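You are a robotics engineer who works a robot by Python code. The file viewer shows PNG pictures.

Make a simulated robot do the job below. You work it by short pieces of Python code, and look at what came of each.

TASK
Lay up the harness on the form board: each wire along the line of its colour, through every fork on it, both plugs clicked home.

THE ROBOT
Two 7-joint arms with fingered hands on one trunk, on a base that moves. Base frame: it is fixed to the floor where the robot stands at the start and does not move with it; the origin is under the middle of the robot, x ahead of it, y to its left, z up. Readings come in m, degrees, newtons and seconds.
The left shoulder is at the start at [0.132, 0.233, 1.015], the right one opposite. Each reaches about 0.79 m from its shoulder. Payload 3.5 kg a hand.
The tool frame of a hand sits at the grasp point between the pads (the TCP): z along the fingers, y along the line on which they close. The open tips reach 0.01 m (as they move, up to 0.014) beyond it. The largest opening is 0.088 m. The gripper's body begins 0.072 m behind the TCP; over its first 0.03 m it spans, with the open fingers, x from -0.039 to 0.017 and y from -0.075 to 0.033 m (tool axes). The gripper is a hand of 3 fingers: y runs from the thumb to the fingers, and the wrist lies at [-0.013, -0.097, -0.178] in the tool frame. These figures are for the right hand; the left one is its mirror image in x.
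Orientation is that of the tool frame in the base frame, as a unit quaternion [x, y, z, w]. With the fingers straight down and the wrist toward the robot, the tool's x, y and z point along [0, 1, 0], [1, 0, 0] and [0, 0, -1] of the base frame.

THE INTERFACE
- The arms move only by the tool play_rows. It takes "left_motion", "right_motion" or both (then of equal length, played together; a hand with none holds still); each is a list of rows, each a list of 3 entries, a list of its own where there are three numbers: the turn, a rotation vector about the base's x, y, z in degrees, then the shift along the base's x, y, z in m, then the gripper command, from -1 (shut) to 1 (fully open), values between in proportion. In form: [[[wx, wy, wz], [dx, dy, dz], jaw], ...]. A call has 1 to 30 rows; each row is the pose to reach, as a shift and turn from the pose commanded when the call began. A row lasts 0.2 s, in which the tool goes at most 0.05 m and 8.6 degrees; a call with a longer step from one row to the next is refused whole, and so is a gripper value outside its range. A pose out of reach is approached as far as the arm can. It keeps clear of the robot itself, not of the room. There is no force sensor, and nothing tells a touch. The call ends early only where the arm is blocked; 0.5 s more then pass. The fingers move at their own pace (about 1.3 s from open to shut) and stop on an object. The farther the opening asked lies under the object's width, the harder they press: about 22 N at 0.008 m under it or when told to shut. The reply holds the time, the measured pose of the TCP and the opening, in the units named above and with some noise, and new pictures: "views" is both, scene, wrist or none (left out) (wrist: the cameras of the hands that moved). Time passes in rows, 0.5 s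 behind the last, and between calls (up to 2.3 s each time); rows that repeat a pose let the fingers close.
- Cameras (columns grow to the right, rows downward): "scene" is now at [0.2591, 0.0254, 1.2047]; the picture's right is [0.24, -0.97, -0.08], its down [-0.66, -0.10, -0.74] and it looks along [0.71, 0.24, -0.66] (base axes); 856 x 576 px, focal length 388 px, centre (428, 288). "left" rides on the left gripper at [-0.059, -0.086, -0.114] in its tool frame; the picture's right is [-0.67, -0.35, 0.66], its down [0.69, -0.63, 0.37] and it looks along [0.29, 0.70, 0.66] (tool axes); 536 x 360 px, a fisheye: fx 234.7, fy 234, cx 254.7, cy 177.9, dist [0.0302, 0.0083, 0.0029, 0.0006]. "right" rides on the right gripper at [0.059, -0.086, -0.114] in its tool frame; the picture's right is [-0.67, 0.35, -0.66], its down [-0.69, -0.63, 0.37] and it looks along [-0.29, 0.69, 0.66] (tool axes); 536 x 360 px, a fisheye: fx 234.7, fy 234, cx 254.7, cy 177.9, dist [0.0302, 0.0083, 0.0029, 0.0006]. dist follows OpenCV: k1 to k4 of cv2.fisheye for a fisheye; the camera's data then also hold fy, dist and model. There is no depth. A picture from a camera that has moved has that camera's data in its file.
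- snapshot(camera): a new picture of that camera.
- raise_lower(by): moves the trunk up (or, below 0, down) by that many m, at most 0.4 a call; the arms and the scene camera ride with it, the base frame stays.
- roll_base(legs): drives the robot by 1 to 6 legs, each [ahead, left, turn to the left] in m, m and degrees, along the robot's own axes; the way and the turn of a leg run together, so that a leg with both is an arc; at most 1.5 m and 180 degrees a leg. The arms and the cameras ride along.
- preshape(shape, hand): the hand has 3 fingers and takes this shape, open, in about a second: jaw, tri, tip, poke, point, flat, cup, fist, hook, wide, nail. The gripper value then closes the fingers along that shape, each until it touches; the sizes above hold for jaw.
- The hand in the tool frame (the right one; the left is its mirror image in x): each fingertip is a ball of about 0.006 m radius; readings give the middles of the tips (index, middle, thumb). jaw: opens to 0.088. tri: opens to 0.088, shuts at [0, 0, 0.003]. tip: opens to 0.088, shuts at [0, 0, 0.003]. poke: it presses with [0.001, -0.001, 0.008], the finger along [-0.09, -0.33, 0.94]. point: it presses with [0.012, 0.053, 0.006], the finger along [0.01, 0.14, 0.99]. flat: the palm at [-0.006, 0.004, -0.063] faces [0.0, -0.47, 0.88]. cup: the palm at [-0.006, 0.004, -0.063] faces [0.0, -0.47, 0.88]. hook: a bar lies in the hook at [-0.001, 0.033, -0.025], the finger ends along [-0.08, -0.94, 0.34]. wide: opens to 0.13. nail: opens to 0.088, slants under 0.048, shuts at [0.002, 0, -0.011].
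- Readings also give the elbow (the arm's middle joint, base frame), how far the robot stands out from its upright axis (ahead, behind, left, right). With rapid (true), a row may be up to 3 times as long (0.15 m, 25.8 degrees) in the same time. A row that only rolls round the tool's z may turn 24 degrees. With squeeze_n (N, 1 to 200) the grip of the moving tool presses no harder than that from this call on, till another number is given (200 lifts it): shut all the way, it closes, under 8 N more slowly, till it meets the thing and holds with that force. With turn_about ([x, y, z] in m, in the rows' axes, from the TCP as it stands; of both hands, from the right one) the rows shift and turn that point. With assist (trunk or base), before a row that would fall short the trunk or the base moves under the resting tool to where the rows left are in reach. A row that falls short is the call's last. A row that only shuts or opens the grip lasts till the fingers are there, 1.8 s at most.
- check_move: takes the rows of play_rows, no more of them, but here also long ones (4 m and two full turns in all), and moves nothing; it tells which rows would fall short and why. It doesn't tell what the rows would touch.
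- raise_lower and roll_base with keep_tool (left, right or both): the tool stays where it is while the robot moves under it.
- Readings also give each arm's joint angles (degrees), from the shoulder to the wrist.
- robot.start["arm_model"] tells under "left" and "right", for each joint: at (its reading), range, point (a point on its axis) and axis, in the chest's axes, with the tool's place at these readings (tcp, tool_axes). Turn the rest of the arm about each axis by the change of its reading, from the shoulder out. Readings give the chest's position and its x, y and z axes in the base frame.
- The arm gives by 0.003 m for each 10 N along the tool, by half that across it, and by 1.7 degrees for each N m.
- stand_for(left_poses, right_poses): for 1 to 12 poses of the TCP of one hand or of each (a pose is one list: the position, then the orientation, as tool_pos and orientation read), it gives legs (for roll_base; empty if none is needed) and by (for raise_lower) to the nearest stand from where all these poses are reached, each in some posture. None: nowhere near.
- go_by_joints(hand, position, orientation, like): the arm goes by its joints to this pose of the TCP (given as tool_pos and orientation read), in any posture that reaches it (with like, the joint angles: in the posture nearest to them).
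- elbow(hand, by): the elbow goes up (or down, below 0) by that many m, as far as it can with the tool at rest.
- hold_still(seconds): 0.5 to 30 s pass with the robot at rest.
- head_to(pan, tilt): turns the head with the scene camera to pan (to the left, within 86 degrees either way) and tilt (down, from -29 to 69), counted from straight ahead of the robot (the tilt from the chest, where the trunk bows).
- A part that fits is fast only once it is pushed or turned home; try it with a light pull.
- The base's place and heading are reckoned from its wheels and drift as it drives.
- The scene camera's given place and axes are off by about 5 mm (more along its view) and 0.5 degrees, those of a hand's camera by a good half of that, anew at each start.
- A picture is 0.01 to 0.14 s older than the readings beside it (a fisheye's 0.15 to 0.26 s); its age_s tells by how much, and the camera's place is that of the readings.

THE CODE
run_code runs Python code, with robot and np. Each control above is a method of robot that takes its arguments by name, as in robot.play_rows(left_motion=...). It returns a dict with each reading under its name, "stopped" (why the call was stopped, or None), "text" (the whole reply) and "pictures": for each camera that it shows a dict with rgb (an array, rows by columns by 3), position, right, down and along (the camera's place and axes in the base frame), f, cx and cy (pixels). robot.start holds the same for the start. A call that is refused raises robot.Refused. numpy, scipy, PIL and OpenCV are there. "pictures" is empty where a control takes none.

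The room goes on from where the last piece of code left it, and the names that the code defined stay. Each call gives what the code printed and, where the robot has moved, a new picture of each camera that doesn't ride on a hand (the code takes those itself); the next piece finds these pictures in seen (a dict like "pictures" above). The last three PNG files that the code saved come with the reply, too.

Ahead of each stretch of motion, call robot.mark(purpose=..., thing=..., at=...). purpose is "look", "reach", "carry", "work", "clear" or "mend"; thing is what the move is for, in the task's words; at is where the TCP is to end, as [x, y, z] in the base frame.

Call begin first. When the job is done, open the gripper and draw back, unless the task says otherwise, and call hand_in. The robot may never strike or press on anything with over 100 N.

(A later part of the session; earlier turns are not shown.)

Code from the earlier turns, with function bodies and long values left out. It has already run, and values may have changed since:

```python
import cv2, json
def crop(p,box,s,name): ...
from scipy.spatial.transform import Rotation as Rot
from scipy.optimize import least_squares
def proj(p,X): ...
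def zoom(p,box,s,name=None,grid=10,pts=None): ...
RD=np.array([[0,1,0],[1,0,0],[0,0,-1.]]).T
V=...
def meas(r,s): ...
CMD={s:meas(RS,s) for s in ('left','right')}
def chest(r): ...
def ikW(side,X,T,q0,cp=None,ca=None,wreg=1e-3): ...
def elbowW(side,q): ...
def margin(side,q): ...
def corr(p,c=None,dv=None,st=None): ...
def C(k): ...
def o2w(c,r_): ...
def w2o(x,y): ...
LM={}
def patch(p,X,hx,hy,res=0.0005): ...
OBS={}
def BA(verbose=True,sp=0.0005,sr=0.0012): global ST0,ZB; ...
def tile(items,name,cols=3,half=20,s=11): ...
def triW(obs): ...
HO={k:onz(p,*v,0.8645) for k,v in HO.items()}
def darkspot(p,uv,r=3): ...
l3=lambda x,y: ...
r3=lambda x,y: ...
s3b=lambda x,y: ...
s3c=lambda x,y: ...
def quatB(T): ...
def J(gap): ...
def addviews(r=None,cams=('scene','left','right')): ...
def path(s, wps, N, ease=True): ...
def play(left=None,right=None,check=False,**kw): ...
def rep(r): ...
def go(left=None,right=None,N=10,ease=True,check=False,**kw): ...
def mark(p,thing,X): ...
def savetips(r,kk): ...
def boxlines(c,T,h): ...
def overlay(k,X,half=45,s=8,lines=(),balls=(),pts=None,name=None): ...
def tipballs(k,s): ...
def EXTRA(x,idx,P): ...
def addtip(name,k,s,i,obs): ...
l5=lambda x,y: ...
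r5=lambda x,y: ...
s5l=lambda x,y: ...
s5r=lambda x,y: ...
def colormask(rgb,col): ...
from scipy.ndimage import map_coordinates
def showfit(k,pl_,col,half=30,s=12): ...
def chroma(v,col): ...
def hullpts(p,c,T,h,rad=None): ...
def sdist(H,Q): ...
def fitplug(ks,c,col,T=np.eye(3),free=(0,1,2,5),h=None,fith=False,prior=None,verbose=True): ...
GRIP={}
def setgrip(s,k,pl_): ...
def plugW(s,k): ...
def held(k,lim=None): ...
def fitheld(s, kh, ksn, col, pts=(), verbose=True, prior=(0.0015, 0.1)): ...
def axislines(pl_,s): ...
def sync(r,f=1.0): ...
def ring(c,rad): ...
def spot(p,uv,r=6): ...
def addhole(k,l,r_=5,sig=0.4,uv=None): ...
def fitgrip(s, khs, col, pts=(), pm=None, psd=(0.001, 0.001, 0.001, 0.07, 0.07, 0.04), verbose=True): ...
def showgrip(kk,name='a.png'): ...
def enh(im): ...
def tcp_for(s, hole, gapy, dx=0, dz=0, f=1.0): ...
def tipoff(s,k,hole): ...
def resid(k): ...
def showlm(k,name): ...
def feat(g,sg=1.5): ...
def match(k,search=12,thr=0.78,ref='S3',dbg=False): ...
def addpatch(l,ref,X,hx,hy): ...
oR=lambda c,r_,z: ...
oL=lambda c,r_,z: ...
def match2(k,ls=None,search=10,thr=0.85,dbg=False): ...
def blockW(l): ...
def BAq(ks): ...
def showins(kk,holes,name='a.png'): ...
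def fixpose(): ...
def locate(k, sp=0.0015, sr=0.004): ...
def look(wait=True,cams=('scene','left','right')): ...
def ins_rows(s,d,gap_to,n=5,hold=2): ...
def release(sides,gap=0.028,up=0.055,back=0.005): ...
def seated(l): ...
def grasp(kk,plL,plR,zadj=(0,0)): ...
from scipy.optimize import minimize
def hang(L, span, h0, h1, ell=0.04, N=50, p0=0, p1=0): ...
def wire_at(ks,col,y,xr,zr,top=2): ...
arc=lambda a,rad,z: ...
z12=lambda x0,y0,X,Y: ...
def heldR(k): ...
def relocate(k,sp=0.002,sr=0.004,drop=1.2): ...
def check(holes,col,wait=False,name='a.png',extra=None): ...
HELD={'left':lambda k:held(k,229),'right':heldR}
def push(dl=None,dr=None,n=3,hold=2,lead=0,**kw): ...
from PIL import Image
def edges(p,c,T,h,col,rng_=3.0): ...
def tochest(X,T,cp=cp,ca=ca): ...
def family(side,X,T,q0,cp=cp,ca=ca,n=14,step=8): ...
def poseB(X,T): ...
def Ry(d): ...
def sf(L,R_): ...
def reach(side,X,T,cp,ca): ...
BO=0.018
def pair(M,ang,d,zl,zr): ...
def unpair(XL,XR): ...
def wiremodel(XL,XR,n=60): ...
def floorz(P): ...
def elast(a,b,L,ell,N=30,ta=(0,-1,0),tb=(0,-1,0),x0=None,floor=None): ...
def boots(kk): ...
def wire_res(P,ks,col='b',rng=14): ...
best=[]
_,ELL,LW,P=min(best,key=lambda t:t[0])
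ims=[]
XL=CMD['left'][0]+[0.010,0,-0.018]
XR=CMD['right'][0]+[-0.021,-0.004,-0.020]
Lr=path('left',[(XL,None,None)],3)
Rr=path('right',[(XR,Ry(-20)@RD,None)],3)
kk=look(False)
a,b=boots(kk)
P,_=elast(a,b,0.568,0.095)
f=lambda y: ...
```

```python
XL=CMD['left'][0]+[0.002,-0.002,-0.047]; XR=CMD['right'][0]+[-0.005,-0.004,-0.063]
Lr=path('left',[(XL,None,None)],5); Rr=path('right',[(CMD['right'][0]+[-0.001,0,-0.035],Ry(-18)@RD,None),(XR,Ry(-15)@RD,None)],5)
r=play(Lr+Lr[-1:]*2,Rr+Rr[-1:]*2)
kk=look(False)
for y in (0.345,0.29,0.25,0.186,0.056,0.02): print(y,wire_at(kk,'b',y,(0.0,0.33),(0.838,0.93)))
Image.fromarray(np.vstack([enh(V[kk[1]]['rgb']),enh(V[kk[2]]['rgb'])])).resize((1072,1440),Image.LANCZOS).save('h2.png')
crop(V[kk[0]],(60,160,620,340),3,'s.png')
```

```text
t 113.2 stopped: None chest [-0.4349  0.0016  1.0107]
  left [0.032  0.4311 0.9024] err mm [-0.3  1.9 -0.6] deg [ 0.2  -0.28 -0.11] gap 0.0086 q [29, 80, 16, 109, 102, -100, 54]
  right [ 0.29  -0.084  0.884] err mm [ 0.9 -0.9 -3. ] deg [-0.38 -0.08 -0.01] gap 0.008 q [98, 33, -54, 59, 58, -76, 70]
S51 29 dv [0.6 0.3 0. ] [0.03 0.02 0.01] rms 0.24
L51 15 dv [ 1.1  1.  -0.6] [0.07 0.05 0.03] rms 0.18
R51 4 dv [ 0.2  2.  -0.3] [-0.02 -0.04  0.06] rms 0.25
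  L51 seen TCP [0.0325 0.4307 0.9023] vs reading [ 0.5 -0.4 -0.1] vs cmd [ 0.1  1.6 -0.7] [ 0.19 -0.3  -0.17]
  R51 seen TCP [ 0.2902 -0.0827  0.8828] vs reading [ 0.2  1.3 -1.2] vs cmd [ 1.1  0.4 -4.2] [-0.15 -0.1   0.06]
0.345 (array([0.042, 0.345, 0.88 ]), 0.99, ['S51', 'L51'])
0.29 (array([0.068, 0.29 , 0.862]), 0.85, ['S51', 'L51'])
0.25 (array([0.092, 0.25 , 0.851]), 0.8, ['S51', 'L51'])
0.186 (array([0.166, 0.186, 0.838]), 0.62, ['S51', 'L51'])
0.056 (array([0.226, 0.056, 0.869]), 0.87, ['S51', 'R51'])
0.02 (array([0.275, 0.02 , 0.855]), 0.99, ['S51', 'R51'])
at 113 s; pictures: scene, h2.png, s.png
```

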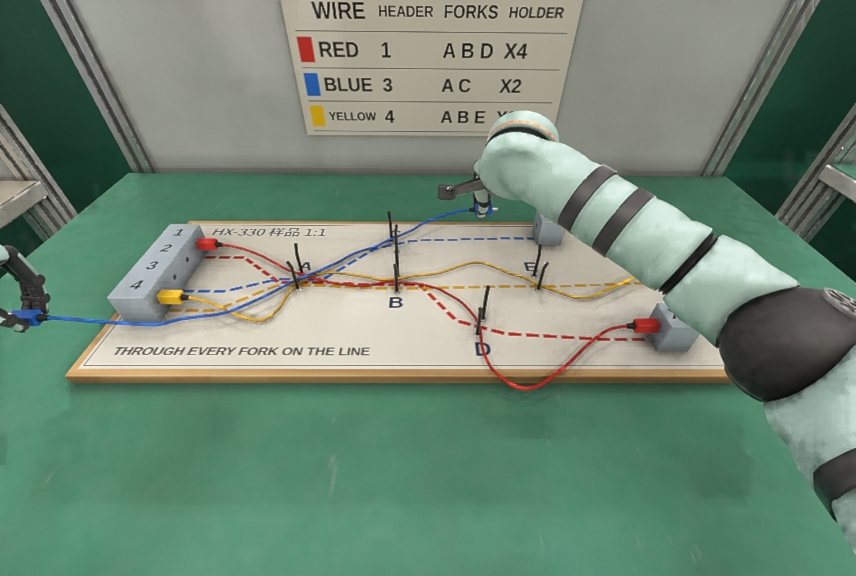

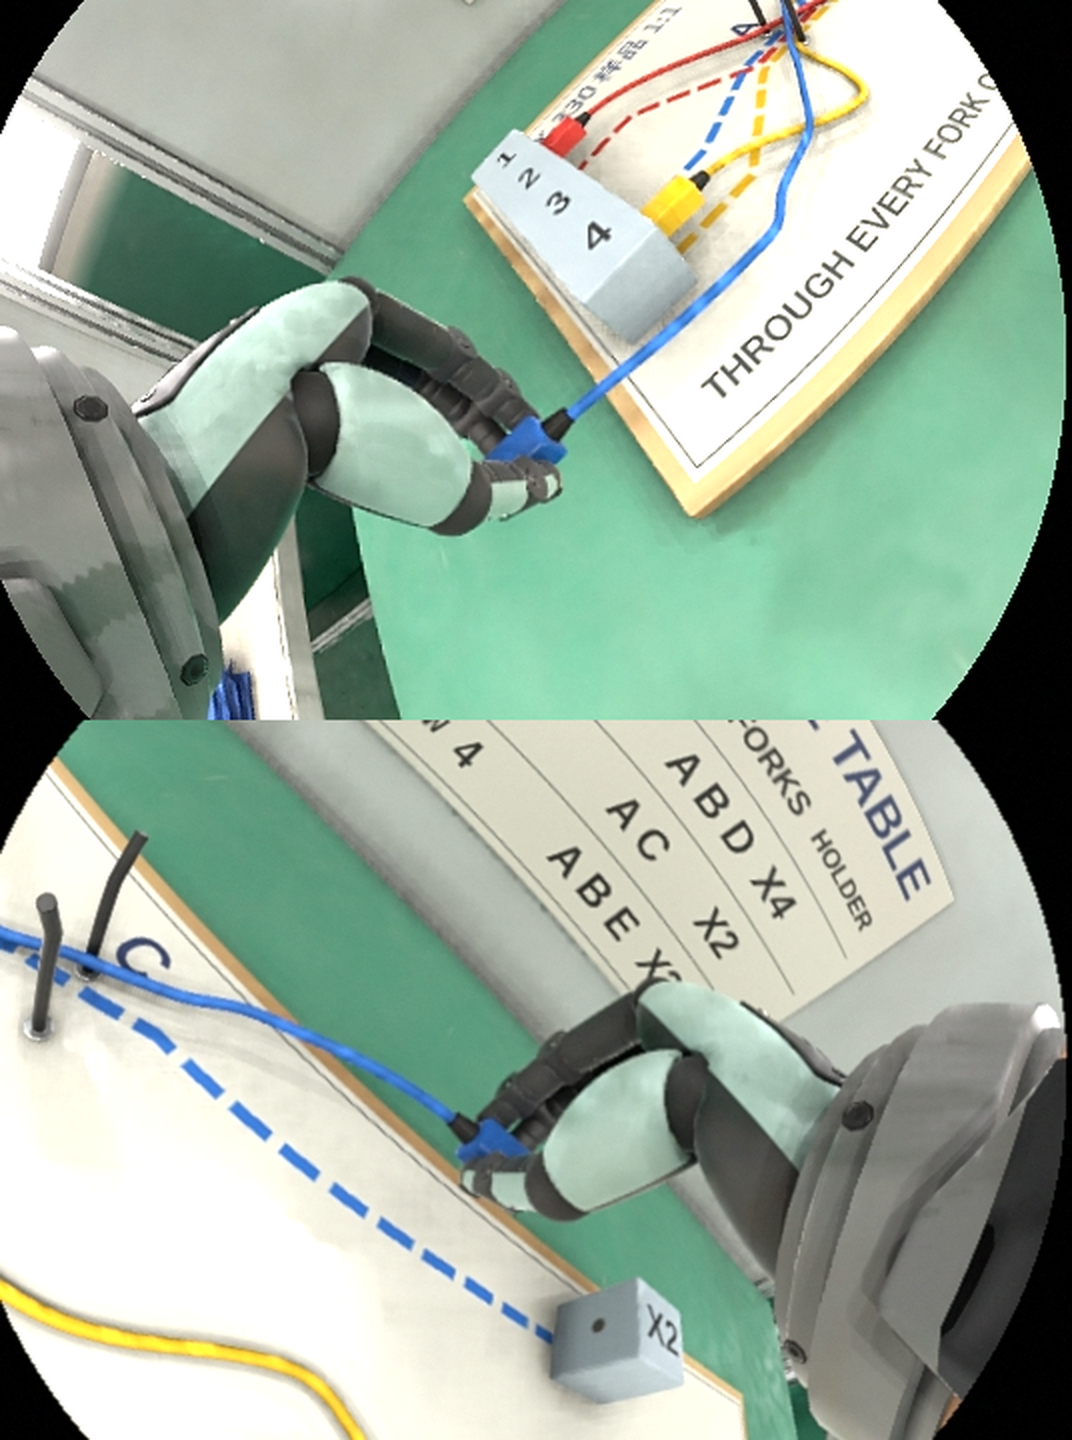

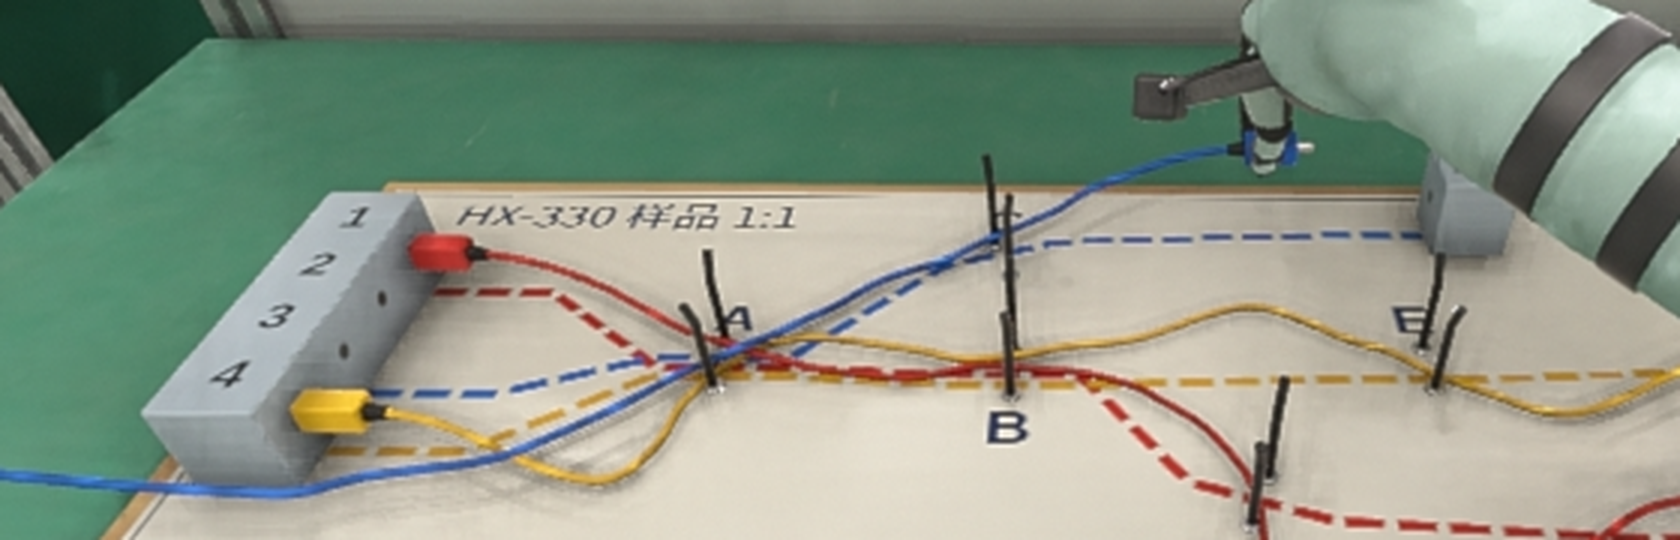

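```python
print([ (k,l) for (k,l) in OBS if l in ('X2','h3')])
ims=[enh(overlay(k,HO['X2'],20,12,ring(HO['X2'],0.003))) for k in ('R50','R51','S51')]
ims2=[enh(overlay(k,HO['h3'],20,12,ring(HO['h3'],0.003))) for k in ('L43','S50','S51')]
ims3=[enh(overlay(k,plugW(s,kh)[0],20,12,axislines(plugW(s,kh),s))) for k,kh,s in (('S50','R50','right'),('S51','R51','right'),('S51','L51','left'))]
Image.fromarray(np.vstack([np.hstack(ims),np.hstack(ims2),np.hstack(ims3)])).save('a.png')
```

```text
[('S0', 'h3'), ('S1', 'h3'), ('S2', 'h3'), ('S3', 'h3'), ('R3', 'h3'), ('S3', 'X2'), ('L3', 'X2'), ('L0', 'X2'), ('L8', 'h3')]
at 113 s; pictures: a.png
```

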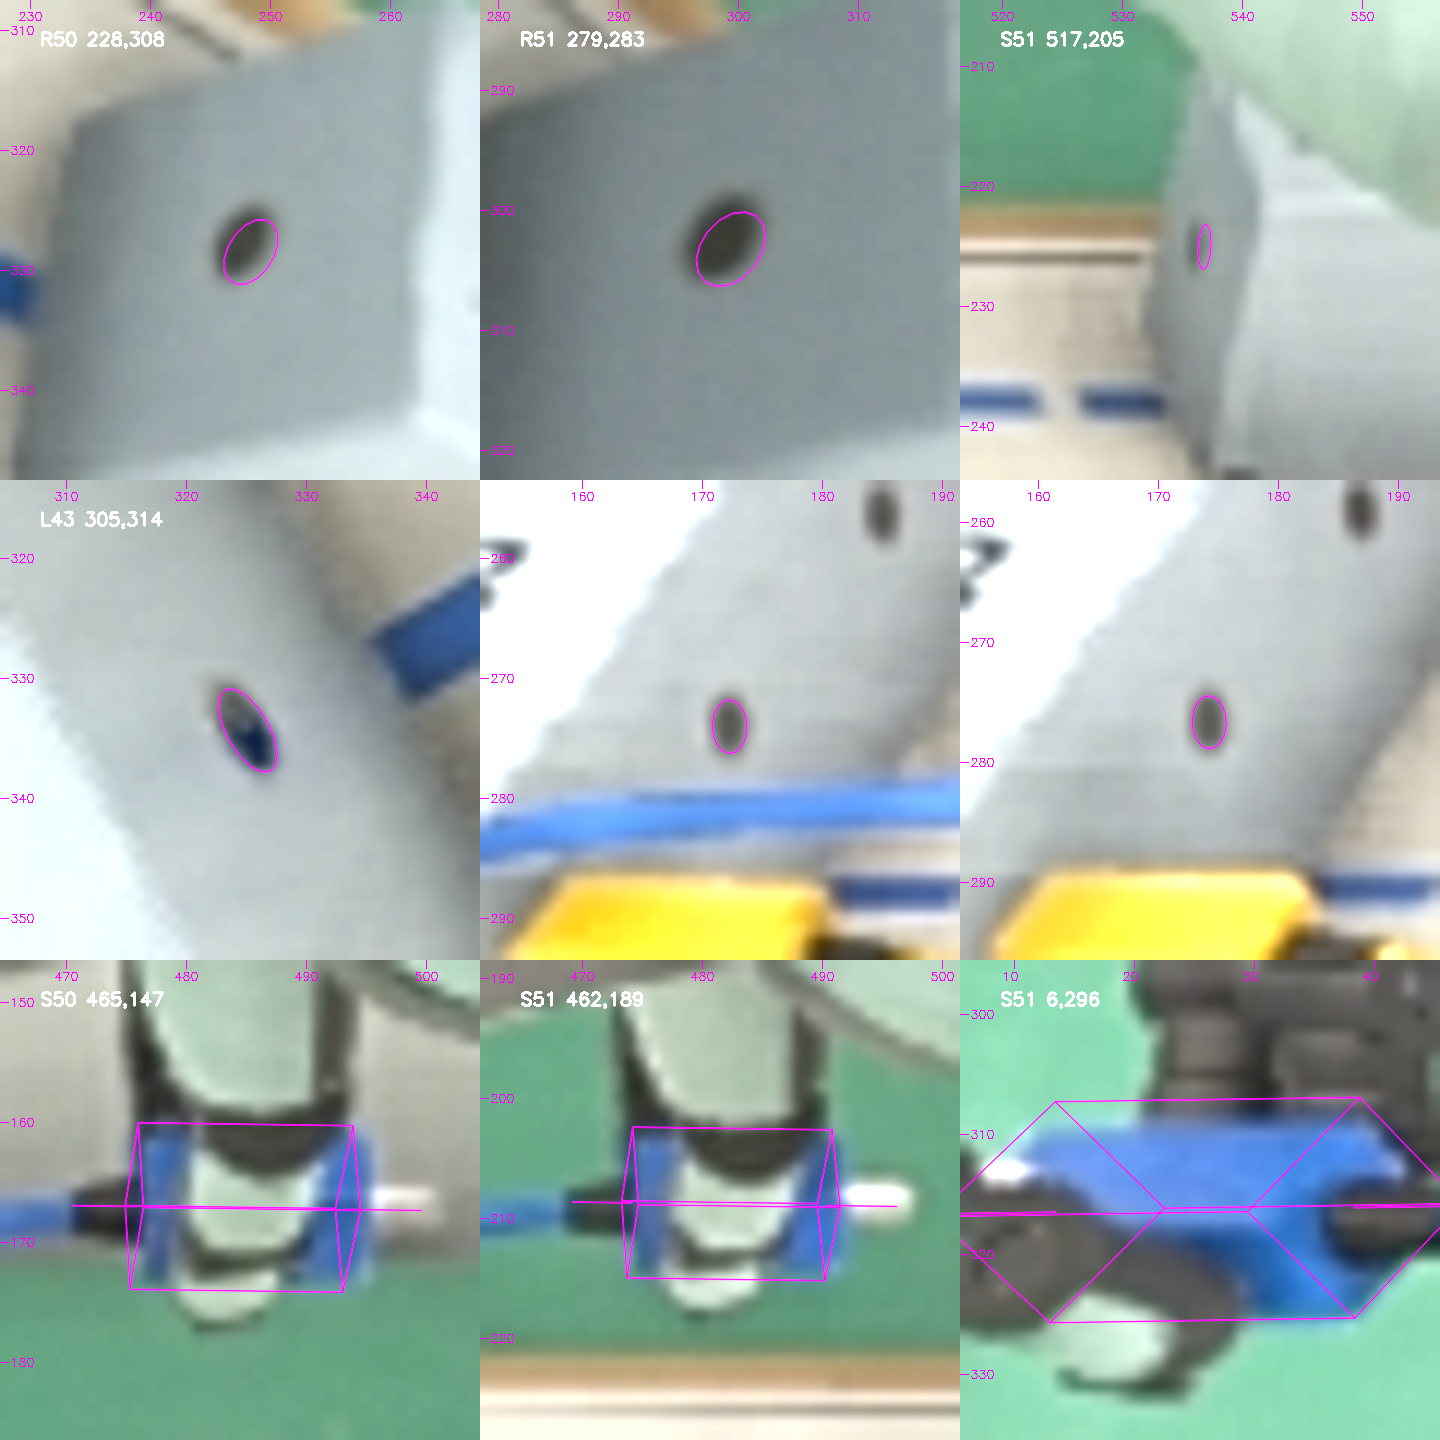

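```python
obs=[]
for k,rr_ in (('R50',6),('R51',8),('S48',3),('S49',3),('S50',3),('S51',3),('S44',3),('S46',3)):
    try:
        uv=spot(C(k),proj(C(k),HO['X2']),rr_); obs.append((k,np.array(uv))); print(k,np.round(uv-proj(C(k),HO['X2']),2))
    except Exception as e: print(k,e)
s_=least_squares(lambda x:np.concatenate([(proj(C(k),x/1000)-uv)/(0.3 if k[0]=='R' else 0.5) for k,uv in obs]+[[(x[2]-860.5)/0.3]]),HO['X2']*1000,loss='soft_l1'); print(s_.x,s_.fun.round(1),LM['X2'])
print(resid('R51'),resid('R50'))
print(tcp_for('left','h3',0.016),tcp_for('right','X2',0.016))
```

```text
R50 [-0.64 -0.73]
R51 [-0.65 -0.89]
S48 [-0.53 -0.02]
S49 [-0.78 -0.05]
S50 [-0.8  -0.05]
S51 [-0.71  0.09]
S44 [-1.81  0.3 ]
S46 [-2.04 -0.19]
[ 274.9785 -173.8074  860.542 ] [-0.4  0.  -0.3  0.1 -0.5 -0.2  0.  -0.1  0.1 -0.1 -0.1 -0.4  2.4 -0.8  2.9  0.2  0.1] [ 0.2747 -0.175   0.8605]
{'b23': [-0.1, -0.1], 'b29': [0.0, 0.1], 'b33': [0.0, -0.1], 'pX2': [0.1, 0.1]} {'b23': [-0.1, 0.0], 'b29': [0.0, 0.0], 'b33': [0.0, -0.0], 'pX2': [0.0, -0.0]}
(array([0.1427, 0.312 , 0.8633]), array([[ 0.0315,  0.9995,  0.    ],
       [ 0.9995, -0.0315,  0.0024],
       [ 0.0024, -0.    , -1.    ]])) (array([ 0.2752, -0.1424,  0.863 ]), array([[-0.012 ,  0.9999,  0.    ],
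       [ 0.9999,  0.012 , -0.0012],
       [-0.0012, -0.    , -1.    ]]))
at 113 s; pictures: none, as the robot has not moved
```

```python
HO['X2']=np.array([0.2750,-0.1738,0.8605]); LM['X2']=HO['X2'].copy()
for s,k in (('left',kk[1]),('right',kk[2])): held(k,229 if s=='left' else 214)
held('L50',229); held('R50',214)
gL=fitgrip('left',['L50','L51'],'b',[],psd=(0.001,0.002,0.001,0.04,0.03,0.04))
gR=fitgrip('right',['R50','R51'],'b',[('S50',(500.3,166.3),0.0225,0.4),('S51',(497.3,208.3),0.0225,0.4),('S50',(470.5,167.6),-0.022,0.4),('S51',(468.5,209.4),-0.022,0.4)],psd=(0.001,0.002,0.001,0.05,0.03,0.04))
GRIP['left']=gL; GRIP['right']=gR
XLp,TLp=tcp_for('left','h3',0.017,f=0.7); XRp,TRp=tcp_for('right','X2',0.017,f=0.7)
XLp=XLp-[0,0.0016,-0.001]; XRp=XRp-[0.0008,0.0003,-0.0035]
print(XLp,XRp,Rot.from_matrix(TLp@RD.T).as_rotvec(degrees=True),Rot.from_matrix(TRp@RD.T).as_rotvec(degrees=True))
Lw=[((0.070,0.362,0.904),None,None,0.3),((0.105,0.325,0.902),TLp,None,0.5),((0.132,0.311,0.894),None,None,0.68),(XLp+[-0.001,-0.001,0.014],None,None,0.85),(XLp,None,None,1)]
Rw=[((0.292,-0.135,0.897),Ry(-12)@RD,None,0.3),((0.293,-0.180,0.903),Ry(-8)@RD,None,0.5),((0.285,-0.152,0.900),Ry(-5)@RD,None,0.68),(XRp+[0.002,0.002,0.016],None,None,0.85),(XRp,TRp,None,1)]
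Rw[3]=(Rw[3][0],Ry(-1.5)@TRp,None,0.85)
Lr=path('left',Lw,18); Rr=path('right',Rw,18)
for l_,r_ in zip(Lr,Rr):
    a=l_[0]-[0,BO,0.003]; b=r_[0]+[0,BO,-0.006]
    need=np.linalg.norm(a-[0.174,0.186,0.845])+0.150+np.linalg.norm(b-[0.239,0.051,0.84]); print(l_[0].round(3),r_[0].round(3),round(0.57-need,3))
ok=play(Lr,Rr,check=True)
```

```text
left [76, 72] c [ 1.7  4.9 -4.8] rot [2.1 0.8 2.4] tip [ 0.7 27.4 -4. ] along [] pt res []
right [51, 51] c [ 0.1 -4.3 -2.9] rot [-3.2  0.2  0.2] tip [  0.2 -26.8  -1.6] along [-0.   0.6] pt res [ 0.4  0.3 -0.7 -0.4 -0.8 -0.   0.9 -0.5]
[0.1421 0.3087 0.8662] [ 0.2741 -0.1399  0.8666] [-1.4948  0.     -1.6528] [ 2.2553  0.     -0.1298]
[0.035 0.423 0.903] [ 0.289 -0.087  0.888] 0.018
[0.039 0.414 0.903] [ 0.29  -0.092  0.889] 0.022
[0.044 0.404 0.904] [ 0.29  -0.1    0.891] 0.026
[0.05  0.392 0.904] [ 0.291 -0.109  0.892] 0.031
[0.059 0.379 0.904] [ 0.291 -0.12   0.894] 0.035
[0.068 0.365 0.904] [ 0.292 -0.132  0.897] 0.039
[0.079 0.351 0.904] [ 0.292 -0.149  0.899] 0.04
[0.092 0.336 0.903] [ 0.293 -0.17   0.902] 0.038
[0.105 0.325 0.902] [ 0.293 -0.18   0.903] 0.044
[0.118 0.318 0.9  ] [ 0.291 -0.172  0.902] 0.064
[0.128 0.312 0.896] [ 0.287 -0.157  0.901] 0.089
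[0.135 0.31  0.892] [ 0.283 -0.148  0.898] 0.105
[0.139 0.308 0.886] [ 0.279 -0.141  0.891] 0.119
[0.141 0.308 0.881] [ 0.276 -0.138  0.884] 0.127
[0.142 0.308 0.876] [ 0.275 -0.138  0.878] 0.13
[0.142 0.308 0.872] [ 0.275 -0.138  0.873] 0.132
[0.142 0.308 0.869] [ 0.274 -0.139  0.869] 0.132
[0.142 0.309 0.866] [ 0.274 -0.14   0.867] 0.131
['every row is in reach']
at 113 s; pictures: scene
```

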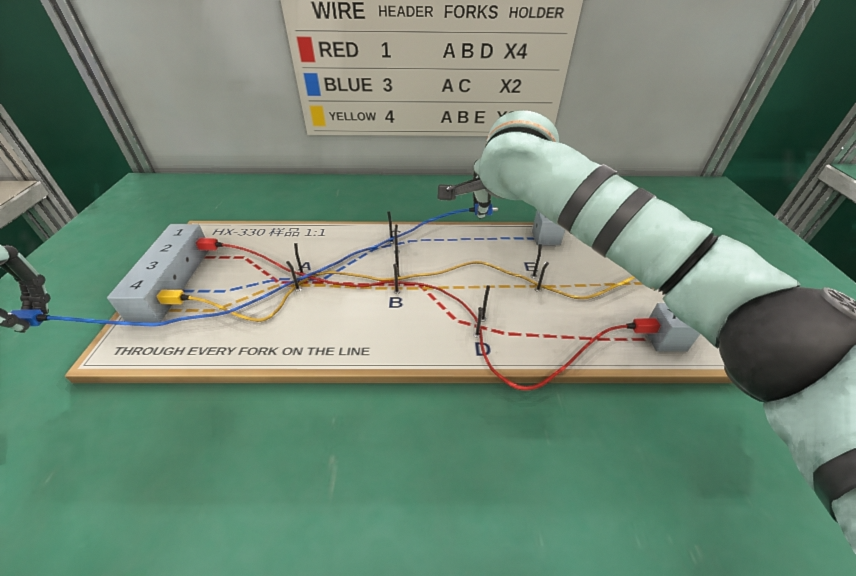

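```python
mark('carry','blue plugs to port 3 and X2',Rr[-1][0])
r=play(Lr+Lr[-1:]*2,Rr+Rr[-1:]*2)
HELD['left']=lambda k:held(k,229); HELD['right']=lambda k:held(k,214)
kk,o=check(('h3','X2'),'b')
Image.fromarray(np.vstack([enh(V[kk[1]]['rgb']),enh(V[kk[2]]['rgb'])])).resize((1072,1440),Image.LANCZOS).save('h2.png')
crop(V[kk[0]],(60,160,620,340),3,'s.png')
```

```text
t 118.1 stopped: None chest [-0.4314  0.0009  1.0071]
  left [0.143  0.3105 0.866 ] err mm [ 0.9  1.9 -0.2] deg [ 0.23 -0.22 -0.17] gap 0.0089 q [63, 63, -18, 97, 87, -101, 62]
  right [ 0.2739 -0.1412  0.8635] err mm [-0.2 -1.3 -3.1] deg [-0.03  0.07 -0.14] gap 0.0083 q [98, 37, -50, 53, 78, -84, 60]
S52 30 dv [0.5 0.5 0. ] [ 0.01  0.01 -0.  ] rms 0.3
L52 8 dv [-0.5  1.2 -0.9] [ 0.05 -0.04 -0.03] rms 0.27
R52 4 dv [-0.5  2.  -0.6] [ 0.04  0.04 -0.  ] rms 0.23
  L52 seen TCP [0.1431 0.3104 0.8648] vs reading [ 0.1 -0.2 -1.2] vs cmd [ 1.1  1.7 -1.4] [ 0.3  -0.19 -0.08]
  R52 seen TCP [ 0.2741 -0.1398  0.8634] vs reading [ 0.2  1.4 -0.1] vs cmd [-0.   0.1 -3.3] [ 0.06  0.05 -0.03]
  left in-hand shift mm [-0.1  0.4 -0.2] deg [ 1.1 -0.3 -0.9]
left tip - hole mm [ 1.4 -7.  -0. ] face gap 16.5 plug rot [ 2.   0.2 -0.2]
  right in-hand shift mm [ 0.3 -0.3 -0.3] deg [-0.6  0.5 -1.1]
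right tip - hole mm [-1.   7.1  0.1] face gap 16.6 plug rot [-1.6  0.8 -1.1]
at 118 s; pictures: scene, a.png, h2.png, s.png
```

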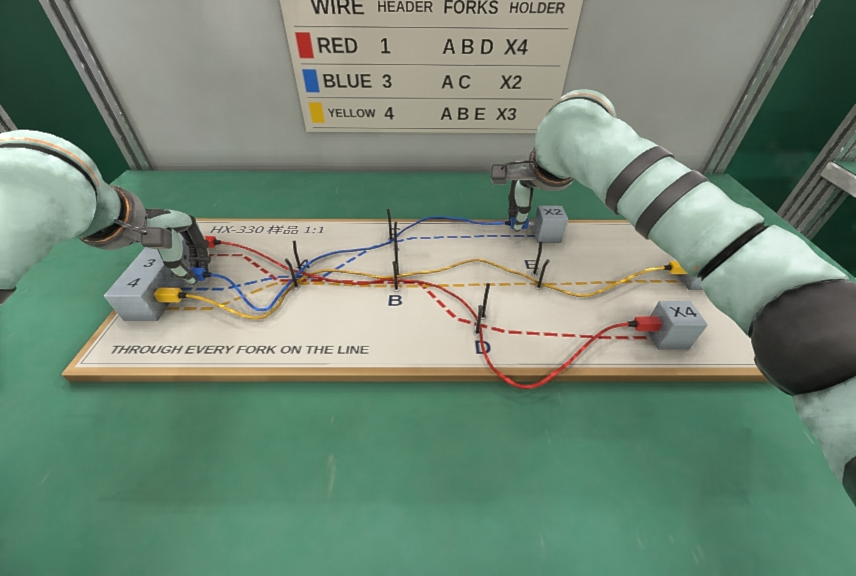

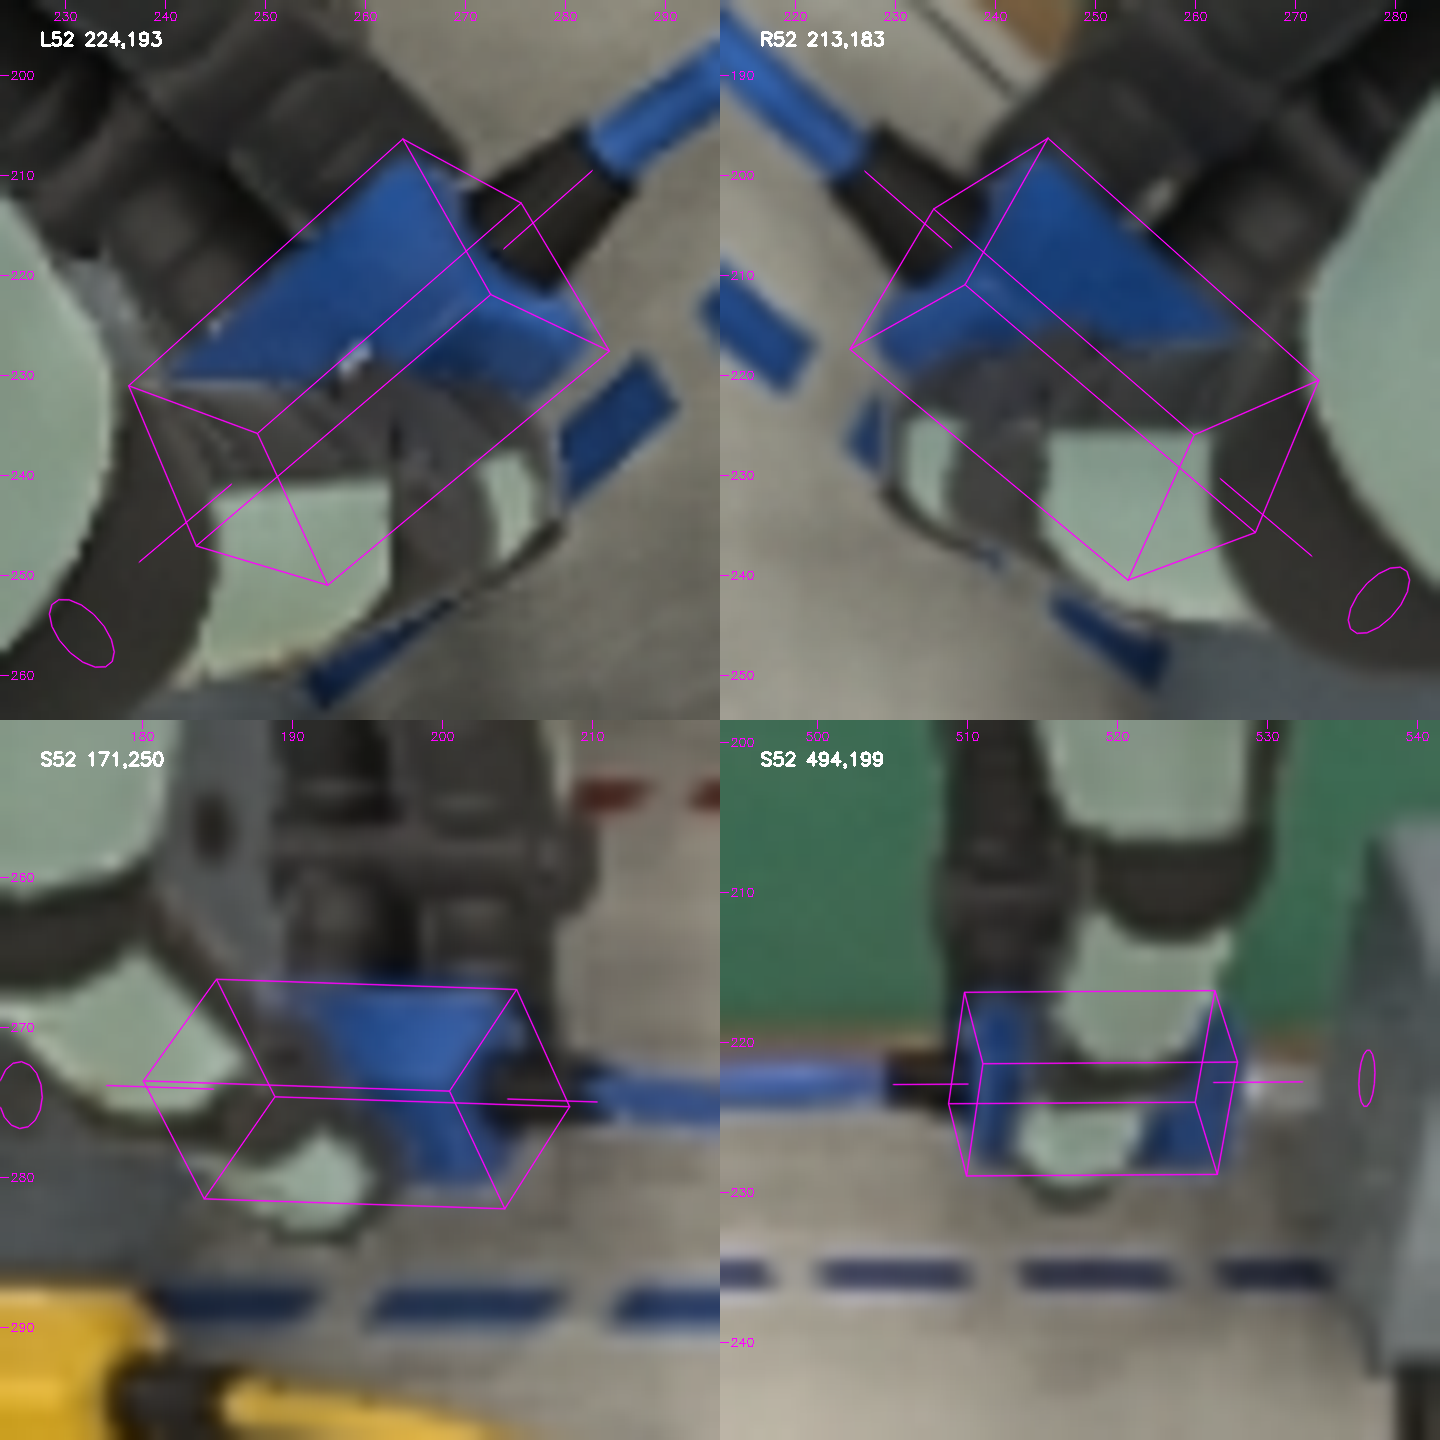

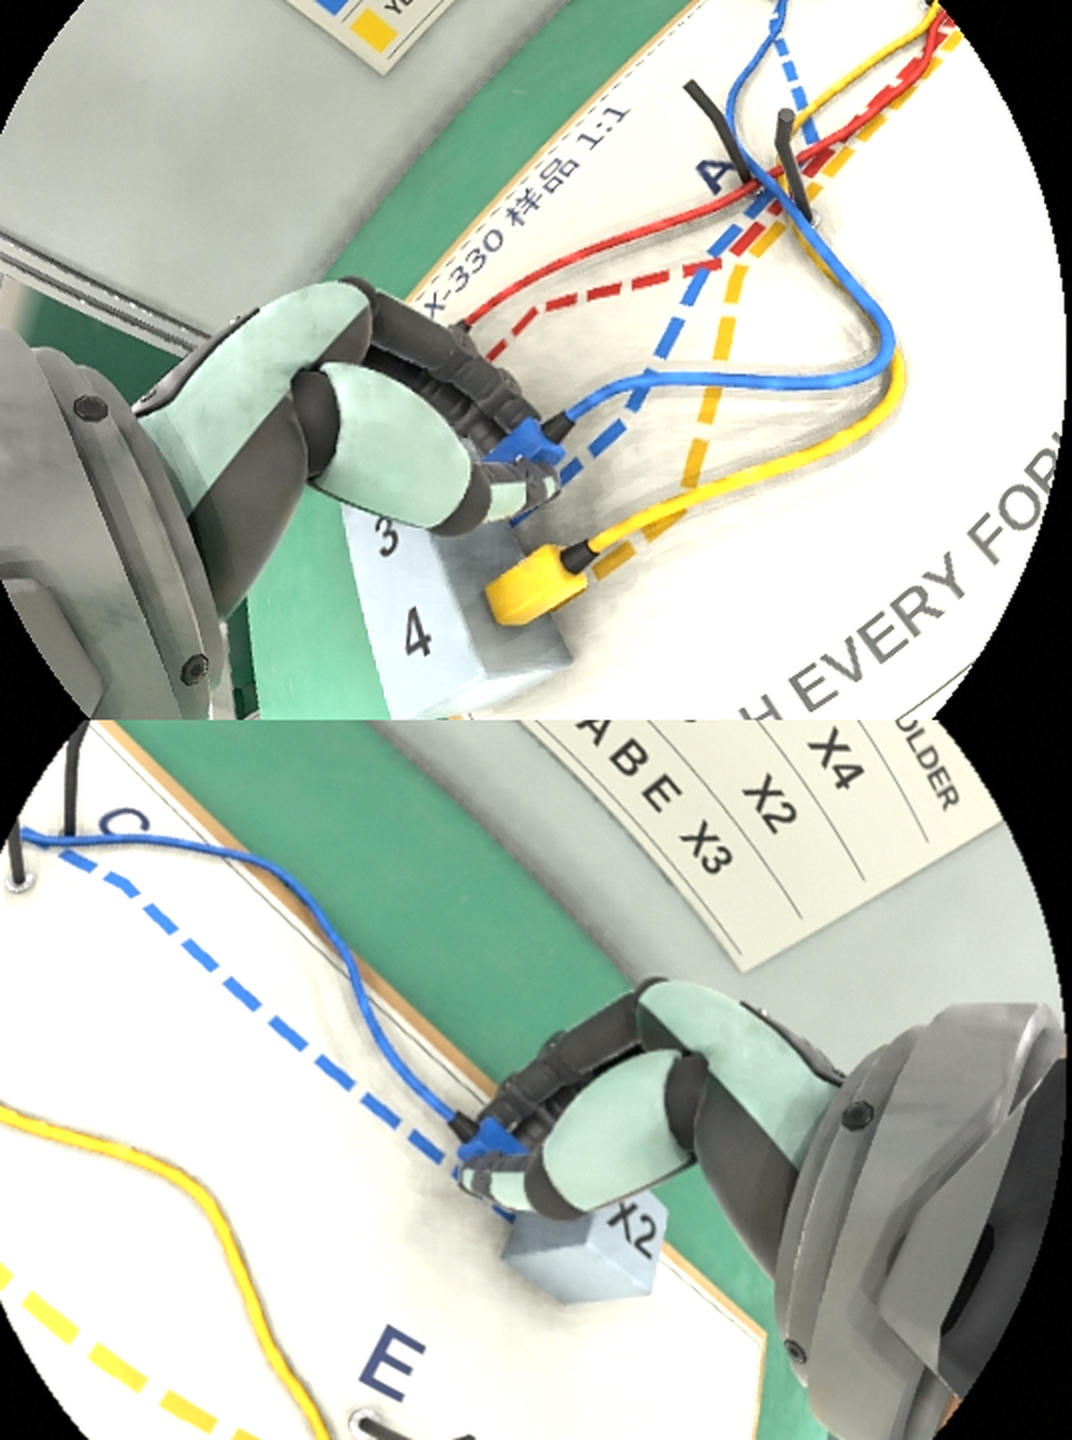

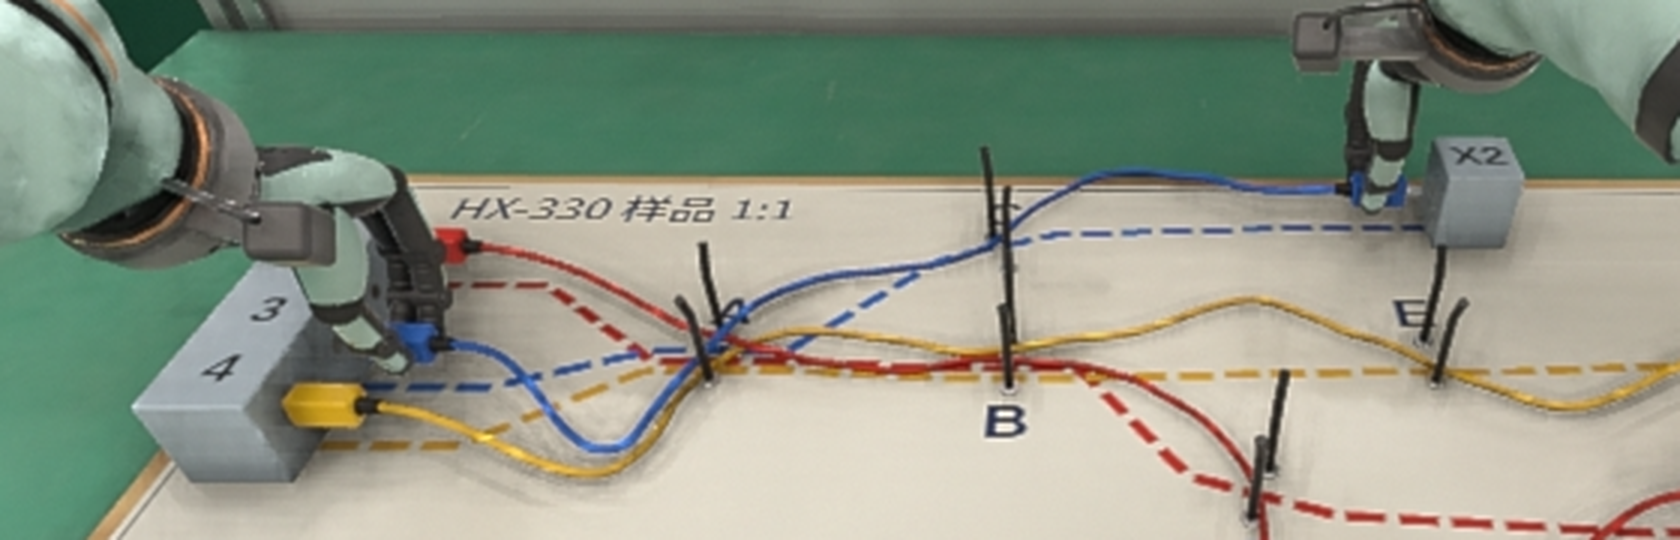

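```python
dl=np.array([0.6,-7.0,0.9]); dr=np.array([-1.4,7.1,0.3])
GRIP['left']=(RD.T@np.array([0.0008,0.0046,-0.0039]),GRIP['left'][1]); GRIP['right']=(RD.T@np.array([-0.0001,-0.0041,-0.0025]),GRIP['right'][1])
Lr=ins_rows('left',dl,4.5); Rr=ins_rows('right',dr,4.5)
mark('work','blue plugs into port 3 and X2',Rr[-1][0]+[0,-0.005,0])
r=play(Lr,Rr); print(r['left_fingertips'],r['right_fingertips'])
k0=kk
kk,o=check(('h3','X2'),'b')
Image.fromarray(np.vstack([np.hstack([enh(zoom(C(k),(215,180,285,250),10)) for k in (k0[2],kk[2])]),np.hstack([enh(zoom(C(k),(230,185,300,255),10)) for k in (k0[1],kk[1])])])).save('b.png')
```

```text
t 119.6 stopped: None chest [-0.4311  0.001   1.0071]
  left [0.1432 0.3218 0.8643] err mm [ 1.8  1.1 -1. ] deg [ 0.07 -0.19 -0.17] gap 0.0093 q [62, 64, -17, 97, 88, -100, 60]
  right [ 0.2758 -0.1508  0.8637] err mm [ 0.3  1.2 -2.6] deg [ 0.04 -0.03 -0.14] gap 0.0082 q [97, 38, -49, 53, 78, -83, 58]
[[-0.005, 0.0111, 0.0028], [0.0099, 0.0113, 0.003], [-0.0005, -0.0116, 0.0029]] [[0.0057, 0.0091, 0.003], [-0.0094, 0.0099, 0.0033], [0.0008, -0.0118, 0.0028]]
S53 29 dv [ 0.6  0.4 -0.1] [0.01 0.01 0.  ] rms 0.31
L53 8 dv [ 0.5  0.8 -0.8] [ 0.   -0.12  0.07] rms 0.24
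R53 4 dv [0.9 1.5 0. ] [ 0.07 -0.05  0.09] rms 0.23
  L53 seen TCP [0.1423 0.3207 0.8643] vs reading [-1.  -1.1 -0. ] vs cmd [ 0.8  0.  -1. ] [ 0.1  -0.21 -0.22]
  R53 seen TCP [ 0.2761 -0.1505  0.8629] vs reading [ 0.2  0.3 -0.8] vs cmd [ 0.6  1.4 -3.5] [ 0.14  0.06 -0.04]
  left in-hand shift mm [ 0.6 -0.4 -0.4] deg [ 1.1 -0.4 -0.1]
left tip - hole mm [0.1 2.2 0.1] face gap 7.3 plug rot [1.8 0.1 0.4]
  right in-hand shift mm [-0.1  0.7 -0.5] deg [-1.1  0.1  0.2]
right tip - hole mm [ 0.9 -2.5  0. ] face gap 7.0 plug rot [-1.9  0.3  0.3]
at 120 s; pictures: scene, a.png, b.png
```

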